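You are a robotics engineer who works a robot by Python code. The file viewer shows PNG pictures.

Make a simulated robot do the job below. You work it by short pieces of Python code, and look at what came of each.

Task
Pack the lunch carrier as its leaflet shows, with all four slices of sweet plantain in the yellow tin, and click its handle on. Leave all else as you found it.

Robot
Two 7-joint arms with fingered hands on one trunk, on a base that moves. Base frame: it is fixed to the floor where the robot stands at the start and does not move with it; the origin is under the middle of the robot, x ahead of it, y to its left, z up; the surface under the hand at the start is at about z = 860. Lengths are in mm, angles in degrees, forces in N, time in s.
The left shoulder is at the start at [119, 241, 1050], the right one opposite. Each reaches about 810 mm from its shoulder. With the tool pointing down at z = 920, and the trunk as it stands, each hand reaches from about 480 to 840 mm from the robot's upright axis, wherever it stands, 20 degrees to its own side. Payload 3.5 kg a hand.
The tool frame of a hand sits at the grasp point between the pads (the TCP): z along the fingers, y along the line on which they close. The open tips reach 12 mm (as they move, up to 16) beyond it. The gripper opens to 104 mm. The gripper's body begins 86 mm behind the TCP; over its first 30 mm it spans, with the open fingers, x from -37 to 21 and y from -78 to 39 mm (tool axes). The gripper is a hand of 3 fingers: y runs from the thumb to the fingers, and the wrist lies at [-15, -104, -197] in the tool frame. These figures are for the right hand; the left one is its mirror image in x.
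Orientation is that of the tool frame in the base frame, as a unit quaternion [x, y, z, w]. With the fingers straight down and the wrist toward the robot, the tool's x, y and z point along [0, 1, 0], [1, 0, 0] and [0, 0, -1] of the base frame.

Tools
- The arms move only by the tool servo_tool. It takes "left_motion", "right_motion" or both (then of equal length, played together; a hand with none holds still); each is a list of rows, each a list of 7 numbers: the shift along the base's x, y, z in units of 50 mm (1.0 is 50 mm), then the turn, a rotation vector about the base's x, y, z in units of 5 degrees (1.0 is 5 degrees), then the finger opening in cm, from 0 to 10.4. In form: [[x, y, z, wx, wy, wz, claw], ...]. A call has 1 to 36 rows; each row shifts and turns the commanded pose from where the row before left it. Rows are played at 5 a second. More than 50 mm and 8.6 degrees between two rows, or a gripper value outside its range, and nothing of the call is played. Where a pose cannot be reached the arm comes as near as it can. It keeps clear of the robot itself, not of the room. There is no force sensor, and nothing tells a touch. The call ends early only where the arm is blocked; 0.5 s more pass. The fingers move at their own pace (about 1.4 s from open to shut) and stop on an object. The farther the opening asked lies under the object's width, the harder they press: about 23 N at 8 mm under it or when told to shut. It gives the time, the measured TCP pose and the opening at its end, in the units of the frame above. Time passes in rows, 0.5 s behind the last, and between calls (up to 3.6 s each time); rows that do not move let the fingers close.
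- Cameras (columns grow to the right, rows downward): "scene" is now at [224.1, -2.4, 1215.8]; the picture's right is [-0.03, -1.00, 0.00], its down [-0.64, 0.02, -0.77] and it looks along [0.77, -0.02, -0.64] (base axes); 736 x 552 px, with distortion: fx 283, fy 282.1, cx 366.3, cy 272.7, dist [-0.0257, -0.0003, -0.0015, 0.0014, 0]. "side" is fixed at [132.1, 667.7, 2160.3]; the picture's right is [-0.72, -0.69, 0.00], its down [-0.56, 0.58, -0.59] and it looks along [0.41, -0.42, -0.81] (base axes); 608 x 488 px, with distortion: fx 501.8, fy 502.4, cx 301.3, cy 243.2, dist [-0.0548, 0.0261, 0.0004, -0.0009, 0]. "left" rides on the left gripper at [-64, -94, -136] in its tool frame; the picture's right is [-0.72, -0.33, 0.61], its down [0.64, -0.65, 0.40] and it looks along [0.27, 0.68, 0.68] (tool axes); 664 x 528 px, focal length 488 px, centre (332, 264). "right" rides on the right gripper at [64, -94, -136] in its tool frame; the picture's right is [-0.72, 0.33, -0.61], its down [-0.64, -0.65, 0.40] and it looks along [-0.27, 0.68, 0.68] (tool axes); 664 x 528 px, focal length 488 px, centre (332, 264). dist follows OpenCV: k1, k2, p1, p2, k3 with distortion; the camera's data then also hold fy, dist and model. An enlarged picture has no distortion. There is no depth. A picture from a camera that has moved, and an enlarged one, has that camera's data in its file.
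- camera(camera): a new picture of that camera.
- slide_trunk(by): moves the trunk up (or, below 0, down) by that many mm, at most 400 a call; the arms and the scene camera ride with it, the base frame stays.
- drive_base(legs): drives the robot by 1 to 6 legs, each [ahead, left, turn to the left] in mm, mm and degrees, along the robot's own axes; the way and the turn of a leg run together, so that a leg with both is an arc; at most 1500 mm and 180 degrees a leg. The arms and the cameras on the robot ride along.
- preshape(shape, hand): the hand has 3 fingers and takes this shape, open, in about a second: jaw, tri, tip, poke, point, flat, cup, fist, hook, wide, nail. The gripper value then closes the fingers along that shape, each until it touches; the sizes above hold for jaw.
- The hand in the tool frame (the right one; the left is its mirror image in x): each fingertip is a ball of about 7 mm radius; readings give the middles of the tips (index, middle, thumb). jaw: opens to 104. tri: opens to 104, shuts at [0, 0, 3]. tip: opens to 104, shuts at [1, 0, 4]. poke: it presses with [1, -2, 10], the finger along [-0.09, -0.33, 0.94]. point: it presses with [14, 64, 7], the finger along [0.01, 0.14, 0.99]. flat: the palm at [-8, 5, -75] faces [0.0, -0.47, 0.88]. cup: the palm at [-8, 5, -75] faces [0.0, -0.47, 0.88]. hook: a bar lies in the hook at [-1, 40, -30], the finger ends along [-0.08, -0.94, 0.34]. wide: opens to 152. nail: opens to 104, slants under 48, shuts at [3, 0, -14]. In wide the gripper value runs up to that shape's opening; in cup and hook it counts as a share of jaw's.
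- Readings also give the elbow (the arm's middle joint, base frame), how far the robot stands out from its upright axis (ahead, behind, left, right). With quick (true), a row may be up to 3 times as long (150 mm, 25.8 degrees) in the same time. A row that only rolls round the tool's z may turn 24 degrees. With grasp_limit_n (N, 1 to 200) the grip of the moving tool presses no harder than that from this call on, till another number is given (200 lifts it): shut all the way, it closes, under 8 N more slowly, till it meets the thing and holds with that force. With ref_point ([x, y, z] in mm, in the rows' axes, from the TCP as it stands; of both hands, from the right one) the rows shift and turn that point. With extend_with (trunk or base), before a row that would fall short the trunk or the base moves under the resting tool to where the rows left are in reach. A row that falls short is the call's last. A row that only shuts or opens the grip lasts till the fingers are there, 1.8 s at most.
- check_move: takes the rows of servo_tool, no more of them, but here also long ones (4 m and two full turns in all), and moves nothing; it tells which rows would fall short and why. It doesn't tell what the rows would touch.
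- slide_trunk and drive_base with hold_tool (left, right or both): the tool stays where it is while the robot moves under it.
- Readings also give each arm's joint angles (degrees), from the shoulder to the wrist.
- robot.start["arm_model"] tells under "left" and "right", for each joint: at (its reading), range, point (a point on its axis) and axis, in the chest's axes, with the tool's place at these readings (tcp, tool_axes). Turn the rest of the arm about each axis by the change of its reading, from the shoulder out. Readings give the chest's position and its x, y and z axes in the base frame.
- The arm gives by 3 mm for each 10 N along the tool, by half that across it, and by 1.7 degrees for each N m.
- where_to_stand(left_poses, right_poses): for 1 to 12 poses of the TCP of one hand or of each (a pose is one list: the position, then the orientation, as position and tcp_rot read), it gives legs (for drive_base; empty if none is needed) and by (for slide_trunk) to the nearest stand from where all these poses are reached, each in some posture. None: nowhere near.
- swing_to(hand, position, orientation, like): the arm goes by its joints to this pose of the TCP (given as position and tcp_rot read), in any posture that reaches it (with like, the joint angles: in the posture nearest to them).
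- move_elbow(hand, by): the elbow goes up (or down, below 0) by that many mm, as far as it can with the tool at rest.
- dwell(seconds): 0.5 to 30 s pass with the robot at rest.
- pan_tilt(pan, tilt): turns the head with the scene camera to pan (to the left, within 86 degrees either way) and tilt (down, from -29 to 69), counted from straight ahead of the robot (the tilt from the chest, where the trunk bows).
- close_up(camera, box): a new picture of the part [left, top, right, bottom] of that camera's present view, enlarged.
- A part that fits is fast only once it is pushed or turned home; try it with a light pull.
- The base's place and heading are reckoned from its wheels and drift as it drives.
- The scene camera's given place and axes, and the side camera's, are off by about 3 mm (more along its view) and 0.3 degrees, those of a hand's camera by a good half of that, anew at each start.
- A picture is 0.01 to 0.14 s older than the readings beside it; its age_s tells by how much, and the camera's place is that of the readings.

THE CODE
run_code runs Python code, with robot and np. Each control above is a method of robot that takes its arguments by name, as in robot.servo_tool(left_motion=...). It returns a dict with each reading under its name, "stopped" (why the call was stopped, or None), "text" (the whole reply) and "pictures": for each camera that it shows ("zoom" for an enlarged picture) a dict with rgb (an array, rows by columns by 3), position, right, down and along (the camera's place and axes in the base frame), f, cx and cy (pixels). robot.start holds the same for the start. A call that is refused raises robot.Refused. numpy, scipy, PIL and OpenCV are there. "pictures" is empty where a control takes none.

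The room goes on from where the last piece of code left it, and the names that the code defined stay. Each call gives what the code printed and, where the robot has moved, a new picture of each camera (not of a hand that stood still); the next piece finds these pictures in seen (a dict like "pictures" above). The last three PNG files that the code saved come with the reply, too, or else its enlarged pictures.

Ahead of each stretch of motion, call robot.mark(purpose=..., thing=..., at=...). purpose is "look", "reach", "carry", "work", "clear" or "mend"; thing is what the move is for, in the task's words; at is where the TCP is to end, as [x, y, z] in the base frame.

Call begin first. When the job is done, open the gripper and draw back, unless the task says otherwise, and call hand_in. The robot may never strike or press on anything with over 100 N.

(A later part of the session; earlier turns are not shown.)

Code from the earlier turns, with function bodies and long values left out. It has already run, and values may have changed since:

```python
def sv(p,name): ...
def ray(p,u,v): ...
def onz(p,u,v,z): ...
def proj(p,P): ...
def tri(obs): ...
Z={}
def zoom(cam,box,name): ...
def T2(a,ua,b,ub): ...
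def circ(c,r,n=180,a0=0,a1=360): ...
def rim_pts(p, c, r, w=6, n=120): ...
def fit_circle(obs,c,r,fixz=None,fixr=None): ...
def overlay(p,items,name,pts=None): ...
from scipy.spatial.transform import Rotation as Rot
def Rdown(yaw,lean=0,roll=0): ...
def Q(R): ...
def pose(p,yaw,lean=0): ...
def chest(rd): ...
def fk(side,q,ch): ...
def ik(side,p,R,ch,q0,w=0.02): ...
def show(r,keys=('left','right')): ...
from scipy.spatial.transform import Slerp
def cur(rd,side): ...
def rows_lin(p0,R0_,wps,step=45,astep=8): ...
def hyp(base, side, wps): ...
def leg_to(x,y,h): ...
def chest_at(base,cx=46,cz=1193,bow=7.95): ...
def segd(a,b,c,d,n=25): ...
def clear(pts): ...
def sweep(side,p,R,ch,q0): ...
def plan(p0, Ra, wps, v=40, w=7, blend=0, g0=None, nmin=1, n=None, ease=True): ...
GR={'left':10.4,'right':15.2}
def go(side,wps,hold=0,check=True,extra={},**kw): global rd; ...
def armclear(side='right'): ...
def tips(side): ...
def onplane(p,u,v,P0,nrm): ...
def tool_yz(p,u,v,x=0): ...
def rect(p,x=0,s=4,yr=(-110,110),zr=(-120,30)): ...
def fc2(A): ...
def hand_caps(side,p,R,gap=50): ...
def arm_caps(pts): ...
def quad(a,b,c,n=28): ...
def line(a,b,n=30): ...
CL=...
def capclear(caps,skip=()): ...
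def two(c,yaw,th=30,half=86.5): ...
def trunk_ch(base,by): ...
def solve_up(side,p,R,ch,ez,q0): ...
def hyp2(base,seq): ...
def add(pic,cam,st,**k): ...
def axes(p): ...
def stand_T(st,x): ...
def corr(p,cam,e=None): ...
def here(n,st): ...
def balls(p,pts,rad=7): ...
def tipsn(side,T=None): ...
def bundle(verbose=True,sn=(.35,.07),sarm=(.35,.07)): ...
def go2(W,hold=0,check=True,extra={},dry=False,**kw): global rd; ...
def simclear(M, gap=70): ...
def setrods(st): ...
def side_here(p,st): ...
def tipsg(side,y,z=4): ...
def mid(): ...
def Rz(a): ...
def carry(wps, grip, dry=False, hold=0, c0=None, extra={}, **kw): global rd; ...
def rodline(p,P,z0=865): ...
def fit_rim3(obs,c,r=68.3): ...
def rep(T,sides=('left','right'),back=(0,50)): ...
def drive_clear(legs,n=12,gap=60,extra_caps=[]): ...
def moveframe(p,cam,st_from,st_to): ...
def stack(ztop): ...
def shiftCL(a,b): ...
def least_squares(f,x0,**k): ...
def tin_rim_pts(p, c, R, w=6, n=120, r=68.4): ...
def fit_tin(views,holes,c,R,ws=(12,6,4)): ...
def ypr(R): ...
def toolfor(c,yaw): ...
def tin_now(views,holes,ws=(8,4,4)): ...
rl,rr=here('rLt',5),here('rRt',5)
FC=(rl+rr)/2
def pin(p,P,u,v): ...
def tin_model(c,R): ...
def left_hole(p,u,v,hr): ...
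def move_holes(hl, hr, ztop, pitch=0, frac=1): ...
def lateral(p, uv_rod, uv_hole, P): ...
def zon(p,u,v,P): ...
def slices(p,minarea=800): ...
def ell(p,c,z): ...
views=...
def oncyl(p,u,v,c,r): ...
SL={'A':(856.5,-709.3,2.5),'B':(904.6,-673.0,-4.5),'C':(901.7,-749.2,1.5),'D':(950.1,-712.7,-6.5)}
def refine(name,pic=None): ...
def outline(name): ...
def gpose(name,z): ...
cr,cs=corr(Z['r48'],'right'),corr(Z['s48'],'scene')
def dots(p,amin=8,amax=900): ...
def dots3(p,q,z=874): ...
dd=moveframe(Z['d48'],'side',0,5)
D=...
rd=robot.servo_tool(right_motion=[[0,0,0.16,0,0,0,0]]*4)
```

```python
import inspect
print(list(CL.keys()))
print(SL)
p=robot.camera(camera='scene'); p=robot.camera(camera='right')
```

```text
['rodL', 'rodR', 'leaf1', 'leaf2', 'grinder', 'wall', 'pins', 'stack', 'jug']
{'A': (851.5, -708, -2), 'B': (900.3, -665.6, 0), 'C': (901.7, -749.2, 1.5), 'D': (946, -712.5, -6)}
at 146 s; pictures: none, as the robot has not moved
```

```python
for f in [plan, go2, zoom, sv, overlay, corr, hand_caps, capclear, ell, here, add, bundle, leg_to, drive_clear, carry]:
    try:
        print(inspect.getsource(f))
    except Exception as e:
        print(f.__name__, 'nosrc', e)
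print(CL)
r=robot.camera(camera='right'); s=robot.camera(camera='scene')
from PIL import Image
Image.fromarray(r['pictures']['right']['rgb']).save('r.png'); Image.fromarray(s['pictures']['scene']['rgb']).save('s.png')
show(rd)
```

```text
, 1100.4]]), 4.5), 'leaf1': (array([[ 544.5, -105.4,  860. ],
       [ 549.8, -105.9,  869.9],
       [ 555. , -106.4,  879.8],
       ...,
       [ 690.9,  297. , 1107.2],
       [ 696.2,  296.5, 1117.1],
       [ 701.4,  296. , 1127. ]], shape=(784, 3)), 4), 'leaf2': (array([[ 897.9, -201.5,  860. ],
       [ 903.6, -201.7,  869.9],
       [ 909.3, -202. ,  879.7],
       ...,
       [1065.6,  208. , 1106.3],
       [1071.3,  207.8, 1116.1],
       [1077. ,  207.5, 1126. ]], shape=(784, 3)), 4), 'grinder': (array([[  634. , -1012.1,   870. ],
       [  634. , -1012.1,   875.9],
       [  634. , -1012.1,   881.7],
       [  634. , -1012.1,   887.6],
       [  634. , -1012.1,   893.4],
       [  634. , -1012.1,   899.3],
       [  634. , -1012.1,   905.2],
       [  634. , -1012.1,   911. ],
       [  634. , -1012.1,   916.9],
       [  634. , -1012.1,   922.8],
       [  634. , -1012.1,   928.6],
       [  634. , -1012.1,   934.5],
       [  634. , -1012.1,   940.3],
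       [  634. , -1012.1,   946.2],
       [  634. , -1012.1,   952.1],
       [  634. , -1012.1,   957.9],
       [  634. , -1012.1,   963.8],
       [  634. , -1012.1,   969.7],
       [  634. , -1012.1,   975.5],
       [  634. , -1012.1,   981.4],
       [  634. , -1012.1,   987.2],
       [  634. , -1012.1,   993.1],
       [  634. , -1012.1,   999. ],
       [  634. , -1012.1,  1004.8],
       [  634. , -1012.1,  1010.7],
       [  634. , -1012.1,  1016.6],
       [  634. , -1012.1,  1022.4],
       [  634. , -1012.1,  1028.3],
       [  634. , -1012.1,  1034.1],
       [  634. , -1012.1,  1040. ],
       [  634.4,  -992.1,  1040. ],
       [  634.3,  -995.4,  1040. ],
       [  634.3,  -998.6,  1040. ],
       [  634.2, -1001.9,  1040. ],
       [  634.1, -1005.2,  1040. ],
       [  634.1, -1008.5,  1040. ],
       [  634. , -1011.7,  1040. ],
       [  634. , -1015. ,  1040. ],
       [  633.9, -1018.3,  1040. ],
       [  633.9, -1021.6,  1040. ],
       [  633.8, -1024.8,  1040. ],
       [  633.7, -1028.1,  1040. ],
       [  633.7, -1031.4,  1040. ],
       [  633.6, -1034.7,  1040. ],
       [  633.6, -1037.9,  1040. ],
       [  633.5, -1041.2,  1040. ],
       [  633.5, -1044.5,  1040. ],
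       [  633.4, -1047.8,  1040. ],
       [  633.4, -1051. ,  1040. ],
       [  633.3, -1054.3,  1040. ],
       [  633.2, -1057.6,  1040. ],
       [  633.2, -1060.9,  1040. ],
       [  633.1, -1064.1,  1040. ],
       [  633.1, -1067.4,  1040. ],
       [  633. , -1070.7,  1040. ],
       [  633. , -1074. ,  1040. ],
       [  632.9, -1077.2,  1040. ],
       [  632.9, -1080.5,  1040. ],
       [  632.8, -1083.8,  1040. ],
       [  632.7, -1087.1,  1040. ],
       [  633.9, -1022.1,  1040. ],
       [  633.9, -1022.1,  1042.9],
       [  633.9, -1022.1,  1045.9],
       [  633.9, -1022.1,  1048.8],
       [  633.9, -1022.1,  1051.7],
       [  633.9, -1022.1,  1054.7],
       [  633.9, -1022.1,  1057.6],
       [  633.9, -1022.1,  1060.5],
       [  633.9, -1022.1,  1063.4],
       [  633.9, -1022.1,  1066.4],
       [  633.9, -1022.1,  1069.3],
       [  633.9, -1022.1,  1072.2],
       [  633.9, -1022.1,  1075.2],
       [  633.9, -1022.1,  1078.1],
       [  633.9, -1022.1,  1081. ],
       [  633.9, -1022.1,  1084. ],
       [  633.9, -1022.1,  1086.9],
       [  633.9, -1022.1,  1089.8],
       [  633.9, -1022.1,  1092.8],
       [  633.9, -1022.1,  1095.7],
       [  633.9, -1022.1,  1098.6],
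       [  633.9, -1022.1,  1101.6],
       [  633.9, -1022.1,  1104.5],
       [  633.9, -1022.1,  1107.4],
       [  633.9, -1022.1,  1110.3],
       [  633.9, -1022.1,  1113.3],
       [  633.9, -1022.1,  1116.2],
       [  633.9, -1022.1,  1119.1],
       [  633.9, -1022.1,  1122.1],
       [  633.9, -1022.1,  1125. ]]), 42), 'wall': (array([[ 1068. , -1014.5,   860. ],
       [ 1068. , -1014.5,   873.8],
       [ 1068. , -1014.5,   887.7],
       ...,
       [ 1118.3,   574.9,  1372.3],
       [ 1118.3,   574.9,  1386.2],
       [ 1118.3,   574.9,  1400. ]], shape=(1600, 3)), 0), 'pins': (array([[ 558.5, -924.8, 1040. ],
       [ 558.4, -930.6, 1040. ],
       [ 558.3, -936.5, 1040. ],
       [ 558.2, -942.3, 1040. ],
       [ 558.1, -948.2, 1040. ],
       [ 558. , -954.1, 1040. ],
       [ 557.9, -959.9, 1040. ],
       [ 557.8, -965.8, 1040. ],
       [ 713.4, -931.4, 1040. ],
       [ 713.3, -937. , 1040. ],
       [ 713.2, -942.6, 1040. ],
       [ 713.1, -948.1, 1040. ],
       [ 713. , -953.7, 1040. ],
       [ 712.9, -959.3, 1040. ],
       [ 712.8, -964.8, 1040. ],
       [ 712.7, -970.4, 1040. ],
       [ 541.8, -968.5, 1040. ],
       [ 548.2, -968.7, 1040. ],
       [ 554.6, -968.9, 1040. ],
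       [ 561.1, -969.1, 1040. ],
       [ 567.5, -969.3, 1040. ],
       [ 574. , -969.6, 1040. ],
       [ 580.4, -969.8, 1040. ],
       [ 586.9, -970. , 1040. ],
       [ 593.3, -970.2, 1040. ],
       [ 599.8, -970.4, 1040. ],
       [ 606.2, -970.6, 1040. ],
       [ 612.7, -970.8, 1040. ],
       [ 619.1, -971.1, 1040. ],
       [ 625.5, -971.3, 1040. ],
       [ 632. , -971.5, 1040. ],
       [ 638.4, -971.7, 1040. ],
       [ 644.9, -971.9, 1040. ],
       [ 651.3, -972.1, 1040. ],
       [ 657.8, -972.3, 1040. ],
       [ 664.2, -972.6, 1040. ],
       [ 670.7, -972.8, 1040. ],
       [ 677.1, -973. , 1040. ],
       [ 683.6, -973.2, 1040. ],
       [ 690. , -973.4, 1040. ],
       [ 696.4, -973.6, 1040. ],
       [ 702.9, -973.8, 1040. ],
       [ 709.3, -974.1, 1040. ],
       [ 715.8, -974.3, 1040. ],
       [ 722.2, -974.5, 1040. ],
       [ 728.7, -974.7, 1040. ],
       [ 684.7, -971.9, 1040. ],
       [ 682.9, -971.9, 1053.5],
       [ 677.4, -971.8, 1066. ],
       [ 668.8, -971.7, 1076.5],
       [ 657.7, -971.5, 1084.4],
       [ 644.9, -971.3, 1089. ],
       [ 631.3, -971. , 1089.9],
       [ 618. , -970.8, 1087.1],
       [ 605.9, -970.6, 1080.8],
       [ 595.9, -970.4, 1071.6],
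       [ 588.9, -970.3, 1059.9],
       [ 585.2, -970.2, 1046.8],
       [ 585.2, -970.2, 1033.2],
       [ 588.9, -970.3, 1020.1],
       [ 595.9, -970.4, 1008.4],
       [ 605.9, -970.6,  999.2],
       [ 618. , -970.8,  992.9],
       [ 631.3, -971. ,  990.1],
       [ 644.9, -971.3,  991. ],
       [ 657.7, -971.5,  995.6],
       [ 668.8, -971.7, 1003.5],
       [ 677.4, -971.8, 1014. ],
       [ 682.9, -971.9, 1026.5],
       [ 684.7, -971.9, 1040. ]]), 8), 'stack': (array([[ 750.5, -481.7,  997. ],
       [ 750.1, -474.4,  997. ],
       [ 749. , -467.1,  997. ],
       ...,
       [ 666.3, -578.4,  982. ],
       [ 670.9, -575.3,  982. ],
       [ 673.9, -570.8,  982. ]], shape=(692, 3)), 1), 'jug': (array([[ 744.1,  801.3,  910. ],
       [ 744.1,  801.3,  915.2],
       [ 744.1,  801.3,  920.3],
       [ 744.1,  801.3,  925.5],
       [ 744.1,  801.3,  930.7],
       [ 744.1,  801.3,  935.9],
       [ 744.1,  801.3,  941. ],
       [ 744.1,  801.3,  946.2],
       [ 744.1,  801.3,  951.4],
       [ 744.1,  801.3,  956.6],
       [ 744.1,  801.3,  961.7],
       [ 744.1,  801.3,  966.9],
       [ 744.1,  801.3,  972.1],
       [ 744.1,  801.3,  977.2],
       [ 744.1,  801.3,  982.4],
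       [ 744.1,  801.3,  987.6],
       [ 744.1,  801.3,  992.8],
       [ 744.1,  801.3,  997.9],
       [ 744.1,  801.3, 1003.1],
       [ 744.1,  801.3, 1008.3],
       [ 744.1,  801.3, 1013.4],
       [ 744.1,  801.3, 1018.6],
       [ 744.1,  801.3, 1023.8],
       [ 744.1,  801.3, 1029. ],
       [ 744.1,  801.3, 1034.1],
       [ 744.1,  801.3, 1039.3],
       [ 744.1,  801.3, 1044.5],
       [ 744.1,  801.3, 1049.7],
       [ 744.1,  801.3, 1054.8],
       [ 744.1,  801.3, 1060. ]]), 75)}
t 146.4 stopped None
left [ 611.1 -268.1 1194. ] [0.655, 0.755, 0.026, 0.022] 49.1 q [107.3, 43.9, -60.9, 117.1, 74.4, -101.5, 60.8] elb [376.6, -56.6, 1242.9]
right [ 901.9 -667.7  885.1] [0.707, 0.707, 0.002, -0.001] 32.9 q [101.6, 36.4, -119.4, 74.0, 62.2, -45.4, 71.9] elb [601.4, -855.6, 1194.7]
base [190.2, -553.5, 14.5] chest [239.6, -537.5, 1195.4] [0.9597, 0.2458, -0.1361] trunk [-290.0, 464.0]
at 146 s; pictures: r.png, s.png
```

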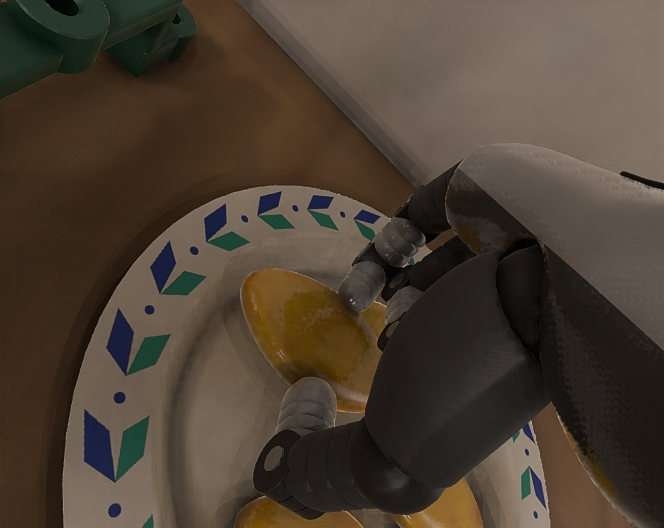

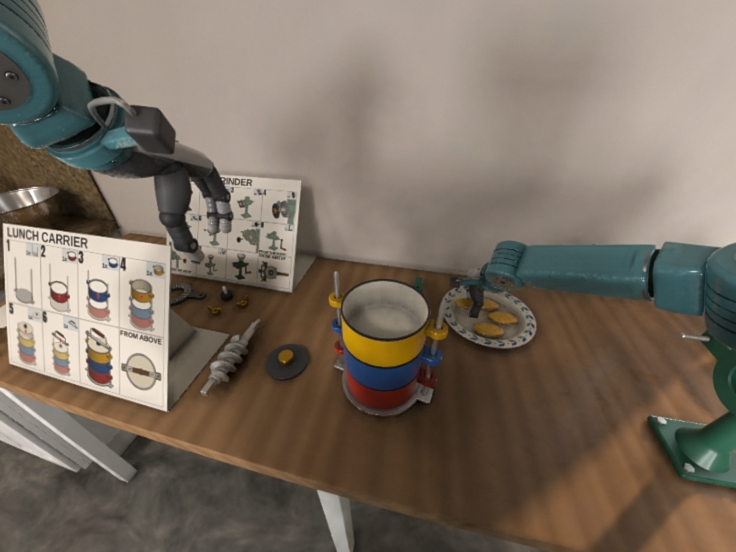

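```python
stack(1058.5)
print(FC,rl,rr)
R_=Rdown(0)
wps=[((895,-660,960),R_,0),((820,-560,1080),R_,0),((740,-490,1092),R_,0),((FC[0],FC[1],1085),R_,0)]
M=go2({'right':wps},dry=True,v=35,blend=40)
print(len(M['right_motion']),robot.check_move(**M)['text'])
simclear(M,gap=35)
M=go2({'right':wps+[((FC[0],FC[1],992),R_,0)]},dry=True,v=35)
print(robot.check_move(**M)['text'])
simclear(M,gap=35)
zoom('scene',[320,255,460,360],'ty')
```

```text
[ 680.5 -481.7 1100.5] [ 700.  -397.9 1100.5] [ 661.  -565.4 1100.4]
14 every row is in reach
right fingertips at the last pose, as now bent (base frame): [[703.0, -479.0, 1100.0], [677.0, -490.0, 1143.0], [655.0, -479.0, 1101.0]]
right {'rodL': 63, 'rodR': 65, 'leaf1': 301, 'leaf2': 346, 'grinder': 83, 'wall': 123, 'pins': 96, 'stack': 16, 'jug': 1143} q [ 129.   19. -107.  109.   80.  -83.  104.] elbow [ 584. -771. 1338.]
every row is in reach
right fingertips at the last pose, as now bent (base frame): [[703.0, -479.0, 1007.0], [677.0, -490.0, 1050.0], [655.0, -479.0, 1008.0]]
right {'rodL': 57, 'rodR': 40, 'leaf1': 287, 'leaf2': 340, 'grinder': 83, 'wall': 123, 'pins': 96, 'stack': 12, 'jug': 1134} q [ 120.   17. -114.  112.   67.  -79.  114.] elbow [ 604. -755. 1292.]
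at 146 s; pictures: scene, side, ty.png
```

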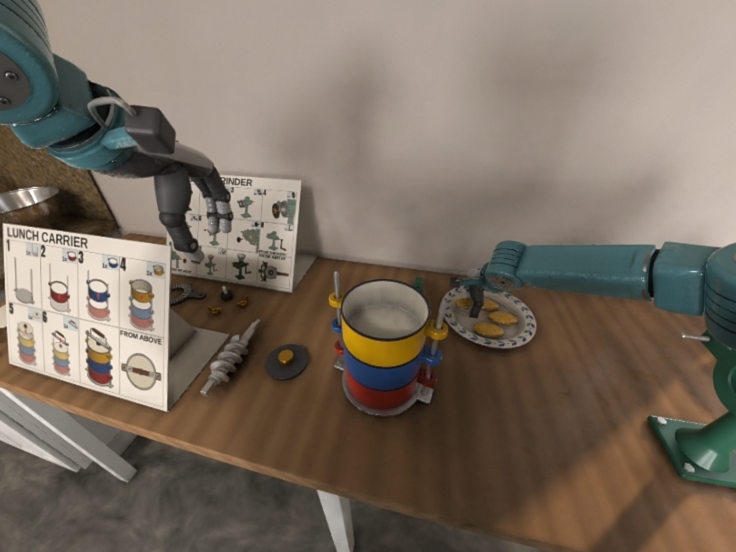

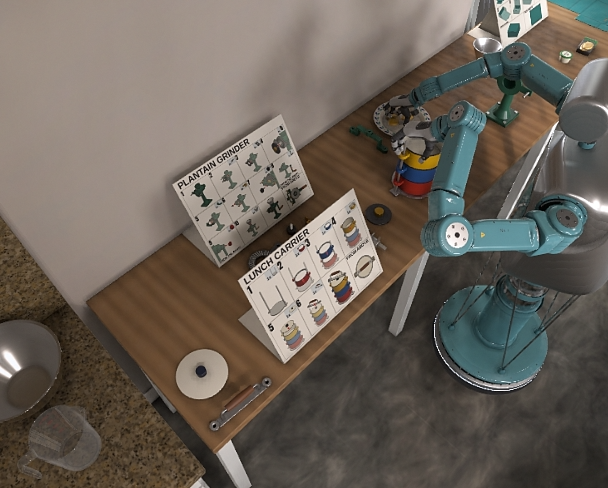

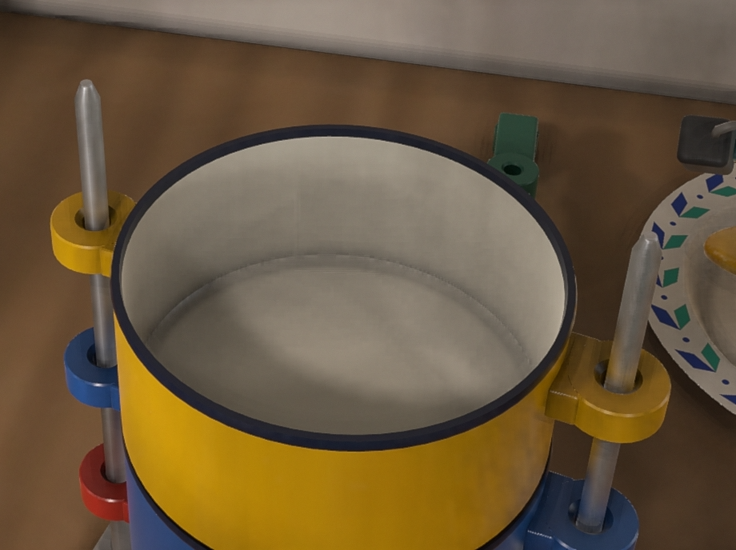

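```python
robot.mark(purpose='carry',thing='slice of sweet plantain into the yellow tin',at=[float(FC[0]),float(FC[1]),994])
R_=Rdown(0)
wps=[((895,-660,960),R_,0),((820,-560,1080),R_,0),((740,-490,1092),R_,0),((FC[0],FC[1]+2,1075),R_,0)]
go('right',wps,v=35,blend=35)
```

```text
t 149.7 stopped None
right [ 677.4 -480.9 1079.3] [0.707, 0.707, -0.001, 0.002] 32.9 q [128.3, 18.4, -107.1, 109.7, 78.9, -82.9, 105.1] elb [585.9, -768.6, 1336.3]
base [190.2, -553.5, 14.5] chest [238.6, -539.4, 1196.8] [0.9598, 0.2458, -0.1352] trunk [-290.0, 464.0]
rows 14 target [ 680.5 -479.7 1075. ] tips [[2.1, 22.9, -14.1], [-9.4, -3.3, -56.8], [2.1, -24.8, -15.1]]
at 150 s; pictures: scene, right, side
```

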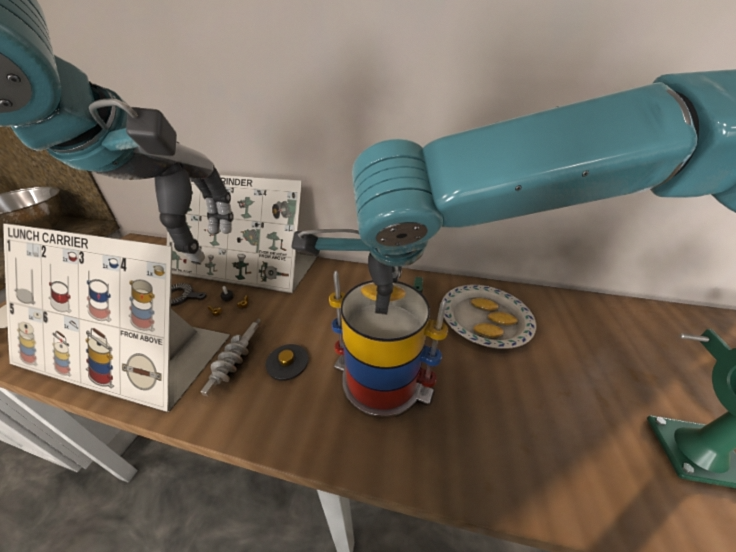

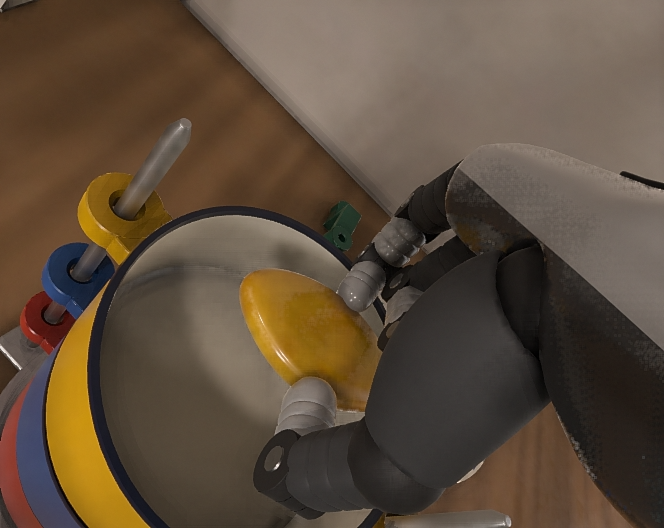

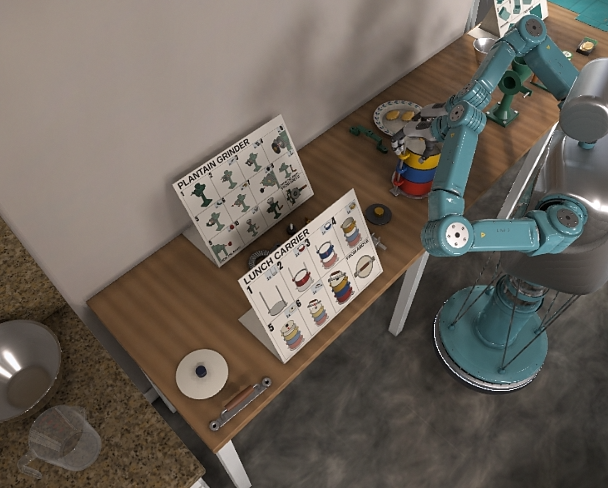

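```python
r=robot.camera(camera='right'); print([k for k in r.keys()])
p=corr(r['pictures']['right'],'right')
print(r.get('right_position'))
overlay(p,[circ([FC[0],FC[1],1058.5],66.8,120),circ([FC[0],FC[1],1058.5],70,120),np.array([rl,rr])],'ov.png')
z=zoom('scene',[430,270,550,360],'pl')
pz=corr(z,'scene')
for c in slices(pz,600): print(ell(pz,c,867.3))
```

```text
['stopped', 'text', 'taken', 'pictures']
None
[ 850.9 -709.4   64.8   42.2    5.2]
[ 830.6 -592.7   66.8   45.   -87.8]
[ 897.6 -750.    66.4   42.1    0.3]
[ 944.4 -712.8   65.4   42.2   -5.2]
at 150 s; pictures: ov.png, pl.png
```

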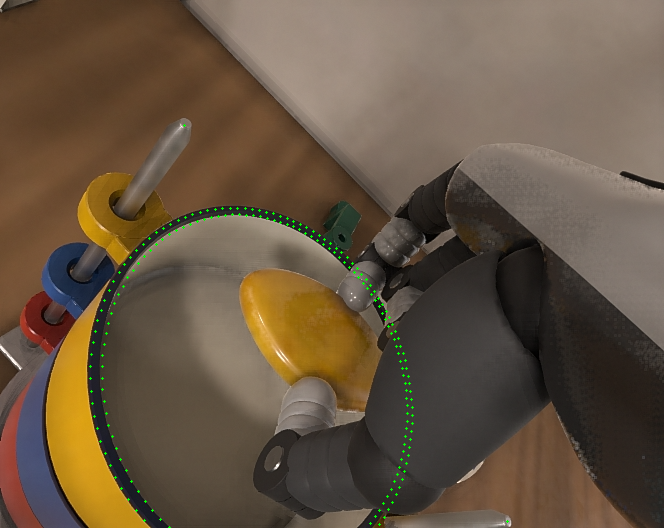

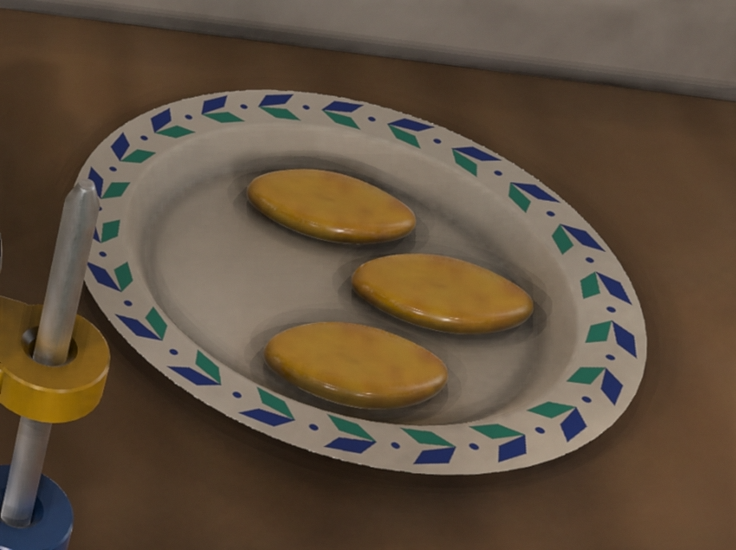

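```python
go('right',[((FC[0]+0.5,FC[1]+6,1050),Rdown(0),0),((FC[0]+0.5,FC[1]+8,995),Rdown(0),0)],v=20,blend=15)
```

```text
t 151.3 stopped None
right [ 683.9 -472.5  993. ] [0.707, 0.708, 0.0, -0.002] 33.1 q [119.4, 14.9, -114.5, 109.4, 67.9, -77.5, 113.2] elb [604.4, -746.5, 1294.4]
base [190.2, -553.5, 14.5] chest [238.0, -538.3, 1199.0] [0.9601, 0.2458, -0.1335] trunk [-290.0, 464.0]
rows 6 target [ 681.  -473.7  995. ] tips [[2.1, 22.9, -14.1], [-9.4, -3.3, -56.8], [2.1, -24.8, -15.1]]
at 151 s; pictures: scene, right, side
```

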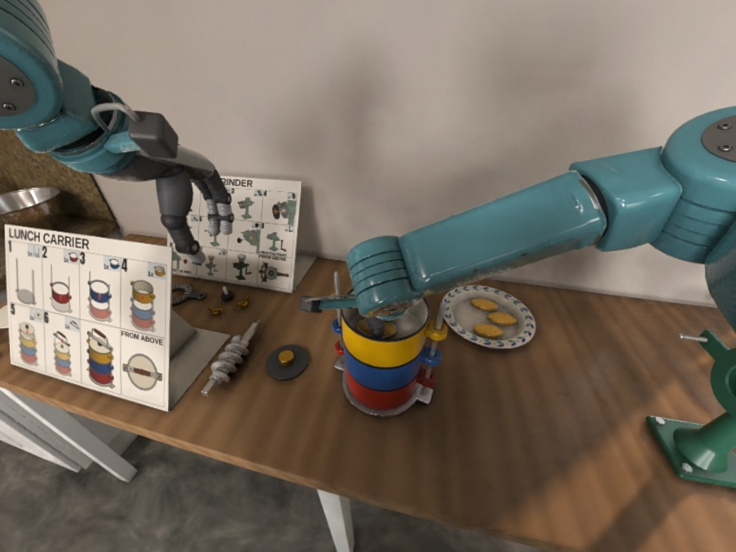

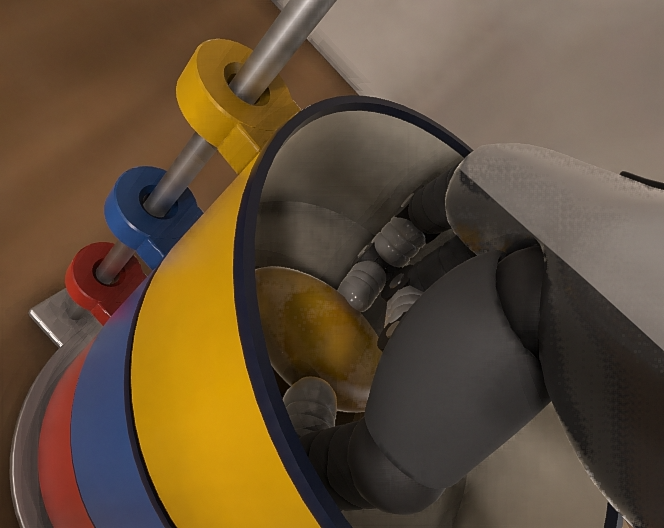

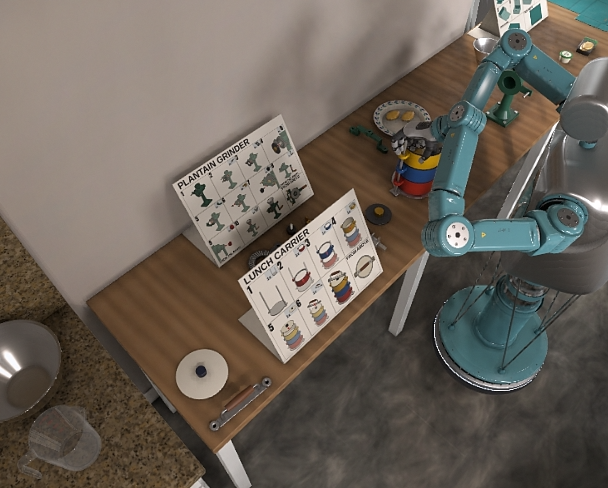

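```python
SL['C']=(897.6,-750.0,0.5); SL['D']=(944.6,-712.8,-5.5); SL['A']=(851,-709,3)
robot.mark(purpose='clear',thing='slice of sweet plantain in the yellow tin',at=[float(FC[0]),float(FC[1])+8,1080])
rd=robot.servo_tool(right_motion=[[0,0,0,0,0,0,4.3]]); GR['right']=4.3; show(rd,('right',))
pg,Rg=gpose('C',888)
wps=[((FC[0]+1,FC[1]+6,1082),Rdown(0),4.3),((745,-490,1098),Rdown(0),4.5),((830,-590,1060),Rdown(0),4.7),((893,-740,935),Rg,4.7),(pg,Rg,4.7)]
M=go2({'right':wps},dry=True,v=35,blend=20); simclear(M,gap=45); print(robot.check_move(**M)['text'])
P_=cur(rd,'right')[0]+np.cumsum(np.array(M['right_motion'])[:,:3]*50,0); print(P_.round())
```

```text
t 152.3 stopped None
right [ 683.  -472.3  992.4] [0.707, 0.707, -0.001, -0.003] 43.4 q [119.3, 14.9, -114.5, 109.5, 68.0, -77.4, 113.1] elb [601.9, -747.6, 1291.3]
base [190.2, -553.5, 14.5] chest [238.4, -538.4, 1198.9] [0.96, 0.2459, -0.1338] trunk [-290.0, 464.0]
right {'rodL': 49, 'rodR': 51, 'leaf1': 280, 'leaf2': 335, 'grinder': 45, 'wall': 120, 'pins': 69, 'stack': 5, 'jug': 1126} q [ 103.   47. -122.   77.   64.  -40.   64.] elbow [ 584. -910. 1203.]
every row is in reach
right fingertips at the last pose, as now bent (base frame): [[926.0, -750.0, 901.0], [895.0, -760.0, 943.0], [869.0, -750.0, 902.0]]
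[[ 683. -473. 1007.]
 [ 682. -474. 1035.]
 [ 682. -475. 1068.]
 [ 700. -480. 1087.]
 [ 731. -487. 1094.]
 [ 757. -504. 1093.]
 [ 777. -528. 1083.]
 [ 798. -552. 1074.]
 [ 819. -577. 1065.]
 [ 835. -601. 1051.]
 [ 845. -625. 1031.]
 [ 855. -649. 1010.]
 [ 865. -674.  990.]
 [ 875. -698.  970.]
 [ 886. -722.  950.]
 [ 894. -741.  926.]
 [ 896. -748.  901.]
 [ 898. -751.  888.]]
at 152 s; pictures: scene, right, side
```

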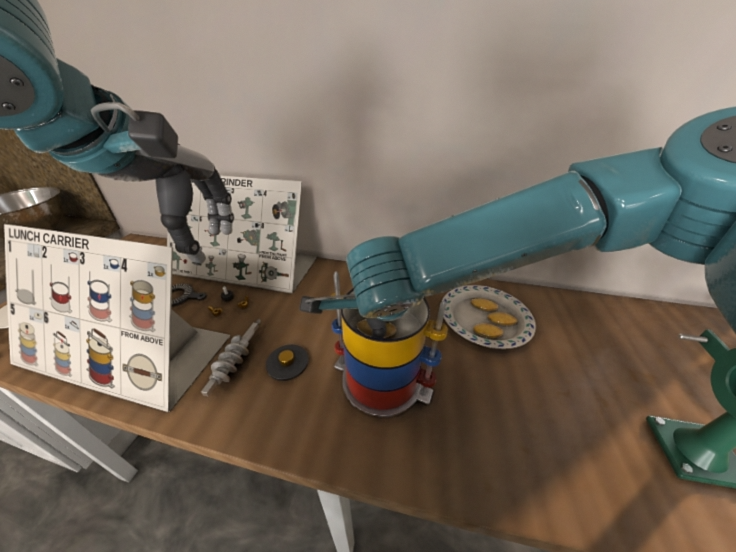

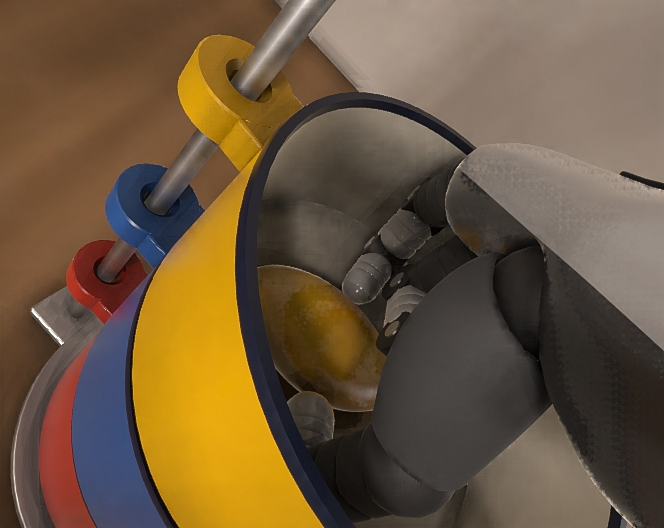

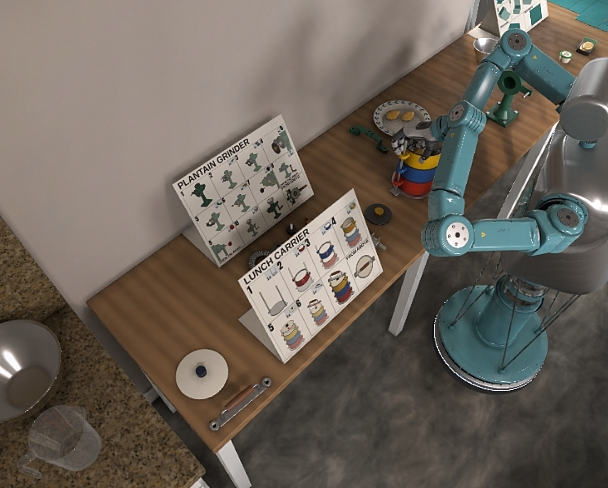

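```python
robot.mark(purpose='reach',thing='second slice of sweet plantain',at=[float(a) for a in gpose('C',855)[0]])
go('right',wps,v=35,blend=20)
print(refine('C',robot.camera(camera='right')['pictures']['right']))
def armnow(s='right'):
    pp=fk(s,rd[s+'_joint angles'],chest(rd))[2]; print(capclear(arm_caps(pp)))
armnow()
```

```text
t 156.4 stopped None
right [ 898.9 -751.3  886. ] [0.703, 0.711, 0.001, 0.002] 47.9 q [104.2, 47.4, -122.7, 77.5, 63.9, -39.9, 64.0] elb [586.4, -908.7, 1199.7]
base [190.2, -553.5, 14.5] chest [239.1, -539.4, 1195.1] [0.9597, 0.2457, -0.1364] trunk [-290.0, 464.0]
rows 18 target [ 897.8 -751.3  888. ] tips [[1.2, 31.3, -14.3], [-8.6, -3.6, -46.2], [1.0, -31.3, -14.8]]
  seen [ 899.3 -749.2   64.2   38.7    3. ]
[ 899.3 -749.2   64.2   38.7    3. ]
{'rodL': 336, 'rodR': 197, 'leaf1': 614, 'leaf2': 553, 'grinder': 43, 'wall': 240, 'pins': 67, 'stack': 190, 'jug': 1454}
at 156 s; pictures: scene, right, side
```

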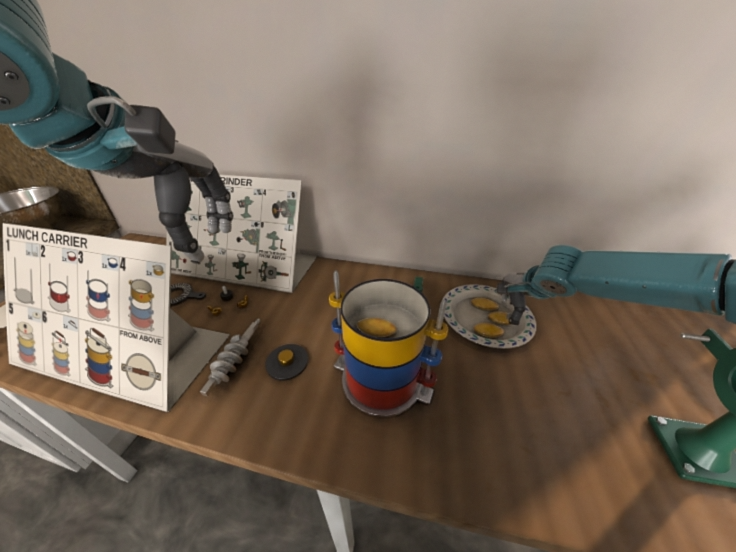

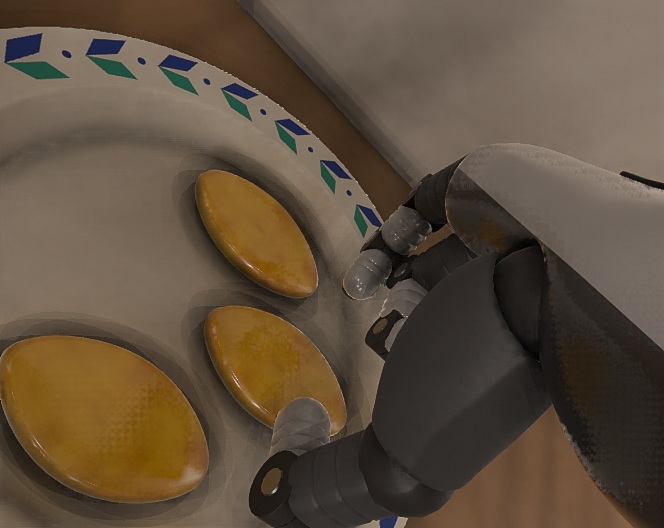

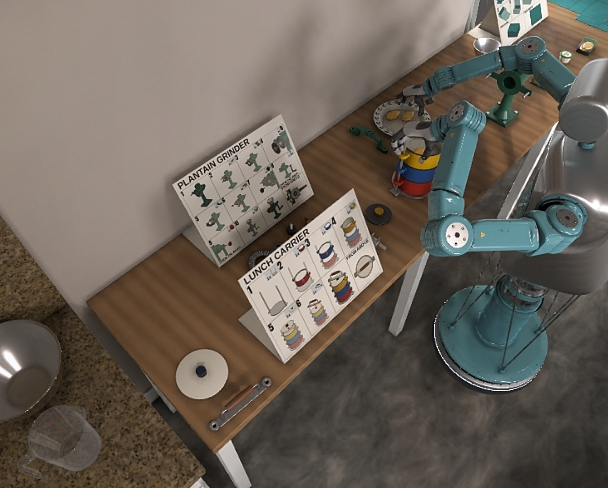

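```python
SL['C']=(899.1,-749.3,2)
pg,Rg=gpose('C',853.8)
go('right',[(pg,Rg,4.7)],v=12)
armnow()
p=corr(seen['right'],'right') if False else corr(robot.camera(camera='right')['pictures']['right'],'right')
overlay(p,[outline('C'),outline('A'),outline('D')],'ov.png')
```

```text
t 157.7 stopped None
right [ 897.1 -748.8  856. ] [0.697, 0.717, 0.001, 0.001] 47.9 q [99.7, 46.0, -122.2, 74.9, 61.0, -36.7, 65.7] elb [590.1, -906.5, 1184.2]
base [190.2, -553.5, 14.5] chest [238.9, -539.4, 1195.1] [0.9597, 0.2458, -0.1363] trunk [-290.0, 464.0]
rows 5 target [ 899.3 -750.6  853.8] tips [[1.2, 31.3, -14.3], [-8.6, -3.6, -46.2], [1.0, -31.3, -14.8]]
{'rodL': 335, 'rodR': 195, 'leaf1': 616, 'leaf2': 548, 'grinder': 39, 'wall': 241, 'pins': 55, 'stack': 185, 'jug': 1453}
at 158 s; pictures: scene, right, side, ov.png
```

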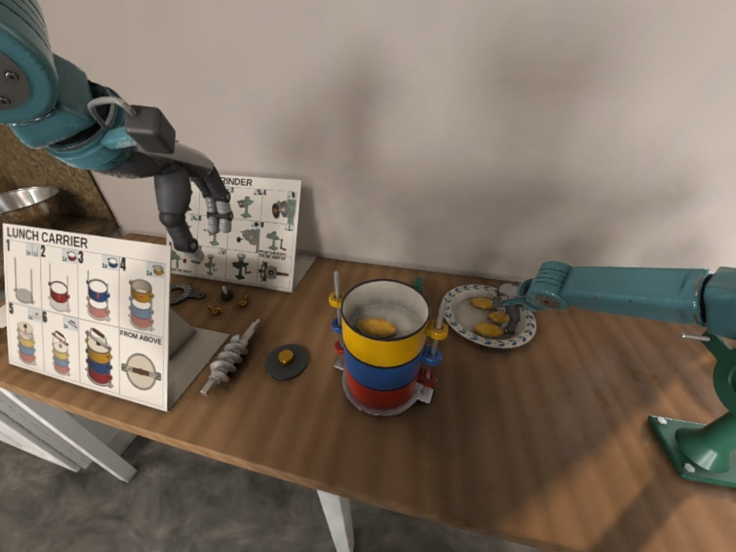

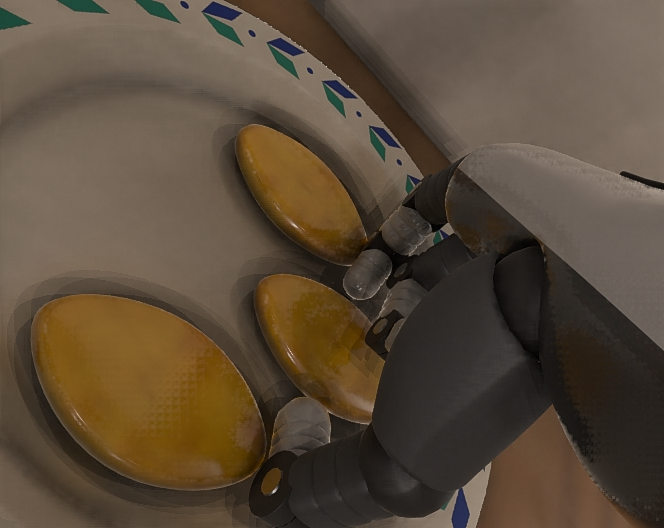

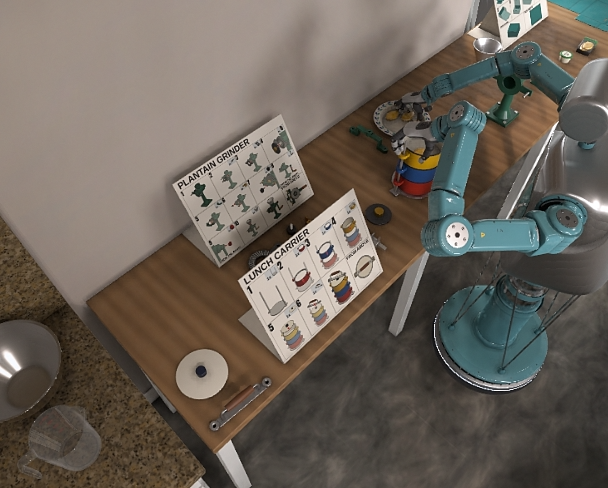

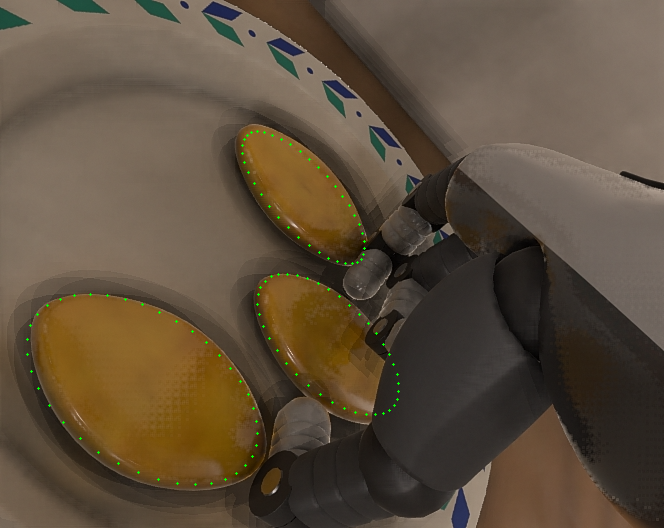

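```python
rd=robot.servo_tool(right_motion=[[0,0,-0.02,0,0,0,4.7],[0,0,0,0,0,0,0],[0,0,0,0,0,0,0]],grasp_limit_n=5); GR['right']=0; show(rd,('right',)); print(rd['right_fingertips'])
if rd['right_grip_width']>25:
    robot.mark(purpose='carry',thing='second slice of sweet plantain into the yellow tin',at=[float(FC[0]),float(FC[1])-8,1002])
    rd=robot.servo_tool(right_motion=[[0,0,.16,0,0,0,0]]*4); show(rd,('right',)); print(rd['right_fingertips'])
```

```text
t 159.4 stopped None
right [ 898.6 -748.7  853.4] [0.695, 0.719, 0.0, 0.0] 34.0 q [99.5, 45.8, -122.2, 74.4, 61.8, -36.4, 64.8] elb [587.1, -902.2, 1183.0]
base [190.2, -553.5, 14.5] chest [238.7, -539.3, 1195.2] [0.9597, 0.2457, -0.1361] trunk [-290.0, 464.0]
[[1.5, 23.0, -12.9], [-9.2, -3.4, -52.3], [0.8, -24.4, -15.7]]
t 160.6 stopped None
right [ 899.1 -750.   886.8] [0.695, 0.719, 0.0, 0.0] 33.5 q [103.2, 47.7, -120.9, 77.1, 64.5, -40.0, 61.4] elb [586.8, -909.1, 1202.1]
base [190.2, -553.5, 14.5] chest [238.8, -539.4, 1195.2] [0.9597, 0.2458, -0.1362] trunk [-290.0, 464.0]
[[1.5, 23.0, -12.9], [-9.1, -3.6, -55.7], [0.8, -24.4, -15.7]]
at 161 s; pictures: scene, right, side
```

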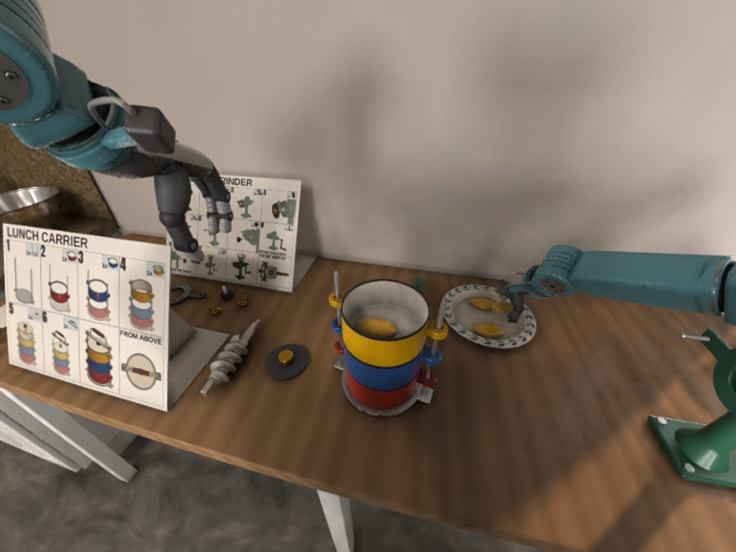

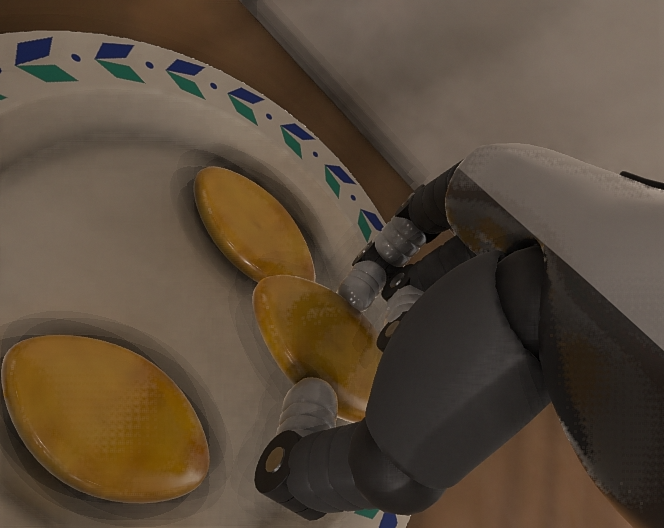

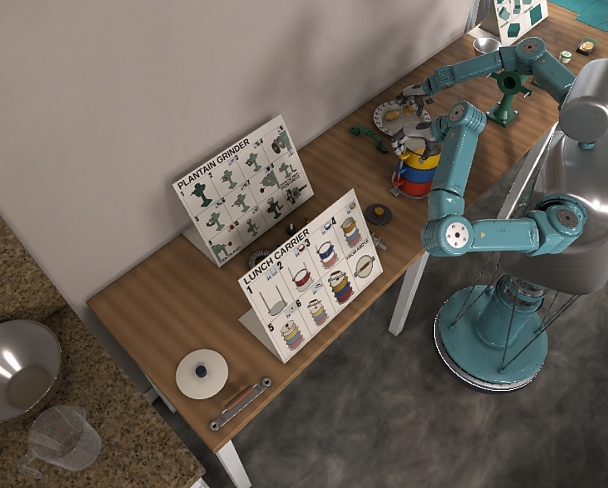

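```python
def flow(p0,Ra,wps,g0,sm=1.0):
    # wps: (position, rotation, grip, mm per row[, deg per row]); path smoothed in time over +-sm rows
    P=[np.array(p0,float)]+[np.array(a[0],float) for a in wps]; Rs=[Ra]+[a[1] for a in wps]; G=[g0]+[a[2] for a in wps]
    L=[max(np.linalg.norm(P[i+1]-P[i])/wps[i][3],Rot.from_matrix(Rs[i+1]@Rs[i].T).magnitude()*180/np.pi/(wps[i][4] if len(wps[i])>4 else 7),1e-3) for i in range(len(wps))]
    s=np.r_[0,np.cumsum(L)]; n=int(np.ceil(s[-1]+2*sm)); k=(n-2*sm)/s[-1]; s=s*k+sm
    sl=Slerp(s,Rot.from_matrix(np.array(Rs))); X=[];Q_=[];Gs=[]
    for i in range(n+1):
        t=np.clip(i+np.linspace(-sm,sm,41),s[0],s[-1])
        X.append([np.interp(t,s,[p[j] for p in P]).mean() for j in range(3)]); Q_.append(sl(t).mean()); Gs.append(np.interp(np.clip(i,s[0],s[-1]),s,G))
    X=np.array(X)
    return [[float(a) for a in (*((X[i+1]-X[i])/50),*((Q_[i+1]*Q_[i].inv()).as_rotvec(degrees=True)/5),Gs[i+1])] for i in range(n)]
def run(W,dry=False,sm=1.0,extra={},gap=45,start={}):
    global rd
    M={}
    for s,wps in W.items():
        p0,Ra=cur(rd,s); p0=np.array(start.get(s,p0),float); M[s+'_motion']=flow(p0,Ra,wps,GR[s],sm)
    n=max(len(v) for v in M.values())
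    for k in M: M[k]=M[k]+[[0,0,0,0,0,0,M[k][-1][6]]]*(n-len(M[k]))
    t=robot.check_move(**M)['text']
    if dry:
        print(n,'rows',t.split('\n')[0]); simclear(M,gap)
        for s in W: print((cur(rd,s)[0]+np.cumsum(np.array(M[s+'_motion'])[:,:3]*50,0)).round().tolist())
        return M
    if not t.startswith('every row is in reach'): print('NOT MOVED:',t); return None
    rd=robot.servo_tool(**M,**extra)
    for s in W: GR[s]=W[s][-1][2]
    show(rd,tuple(W))
    for s in W: print(s,'rows',n,'target',np.array(W[s][-1][0]),'tips',rd[s+'_fingertips'])
    return rd
R_=Rdown(0)
def to_tin(dy,z,dx=0.5):
    p=cur(rd,'right')[0]; T_=np.array([FC[0]+dx,FC[1]+dy,z])
    return [(p+[-3,8,50],R_,0,30),((825,-565,1078),R_,0,38),((740,-492,1094),R_,0,35),((T_[0],T_[1],1088),R_,0,25),((T_[0],T_[1],z+15),R_,0,20),(T_,R_,0,10)]
z=zoom('scene',[330,265,450,355],'ty'); pz=corr(z,'scene')
for c in slices(pz,600): print(ell(pz,c,1003.5))
M=run({'right':to_tin(-9,1003)},dry=True,gap=35)
```

```text
[ 686.  -469.7   64.3   38.1   -5.5]
[ 672.  -490.7  204.3   87.7   10.8]
[ 742.4 -381.8   50.7   30.4  -79.4]
21 rows every row is in reach
right {'rodL': 66, 'rodR': 33, 'leaf1': 297, 'leaf2': 347, 'grinder': 43, 'wall': 122, 'pins': 67, 'stack': 8, 'jug': 1144} q [ 121.   18. -113.  113.   69.  -79.  113.] elbow [ 601. -767. 1299.]
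[[899.0, -749.0, 894.0], [897.0, -745.0, 916.0], [892.0, -731.0, 942.0], [882.0, -707.0, 965.0], [871.0, -679.0, 987.0], [860.0, -652.0, 1009.0], [849.0, -624.0, 1031.0], [838.0, -596.0, 1053.0], [824.0, -570.0, 1072.0], [803.0, -546.0, 1082.0], [777.0, -524.0, 1087.0], [752.0, -504.0, 1091.0], [727.0, -493.0, 1092.0], [702.0, -491.0, 1090.0], [686.0, -491.0, 1082.0], [681.0, -491.0, 1066.0], [681.0, -491.0, 1047.0], [681.0, -491.0, 1028.0], [681.0, -491.0, 1013.0], [681.0, -491.0, 1005.0], [681.0, -491.0, 1003.0]]
at 161 s; pictures: scene, side, ty.png
```

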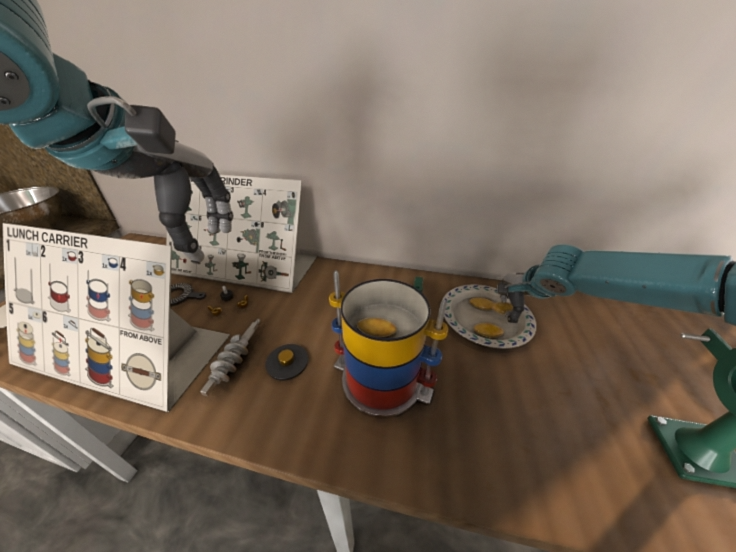

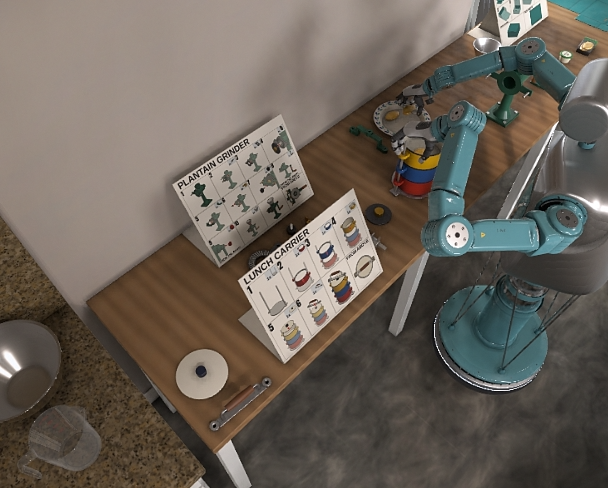

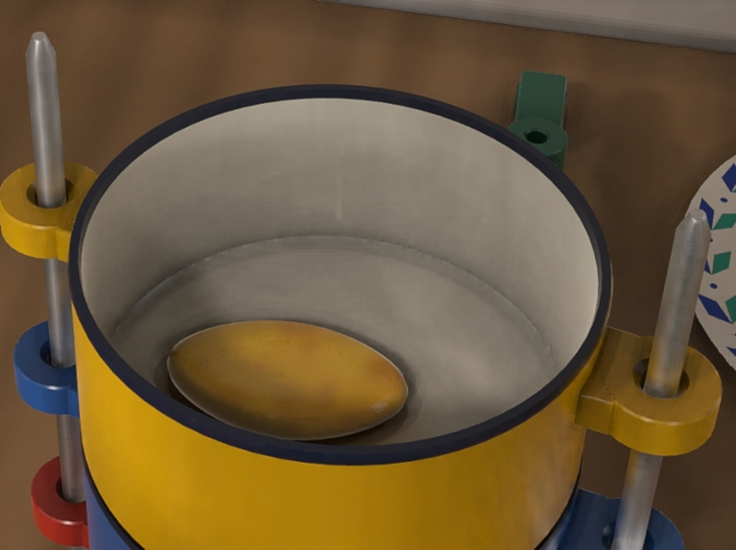

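```python
run({'right':to_tin(-9,1003)})
```

```text
t 165.1 stopped None
right [ 680.7 -491.5 1002.8] [0.707, 0.707, 0.0, -0.001] 33.3 q [122.4, 18.5, -114.0, 113.7, 69.4, -78.4, 112.7] elb [601.5, -769.5, 1301.3]
base [190.2, -553.5, 14.5] chest [239.3, -537.0, 1192.9] [0.9594, 0.2457, -0.1383] trunk [-290.0, 464.0]
right rows 21 target [ 681.  -490.7 1003. ] tips [[1.5, 23.0, -12.9], [-9.1, -3.6, -55.7], [0.8, -24.4, -15.7]]
at 165 s; pictures: scene, right, side
```

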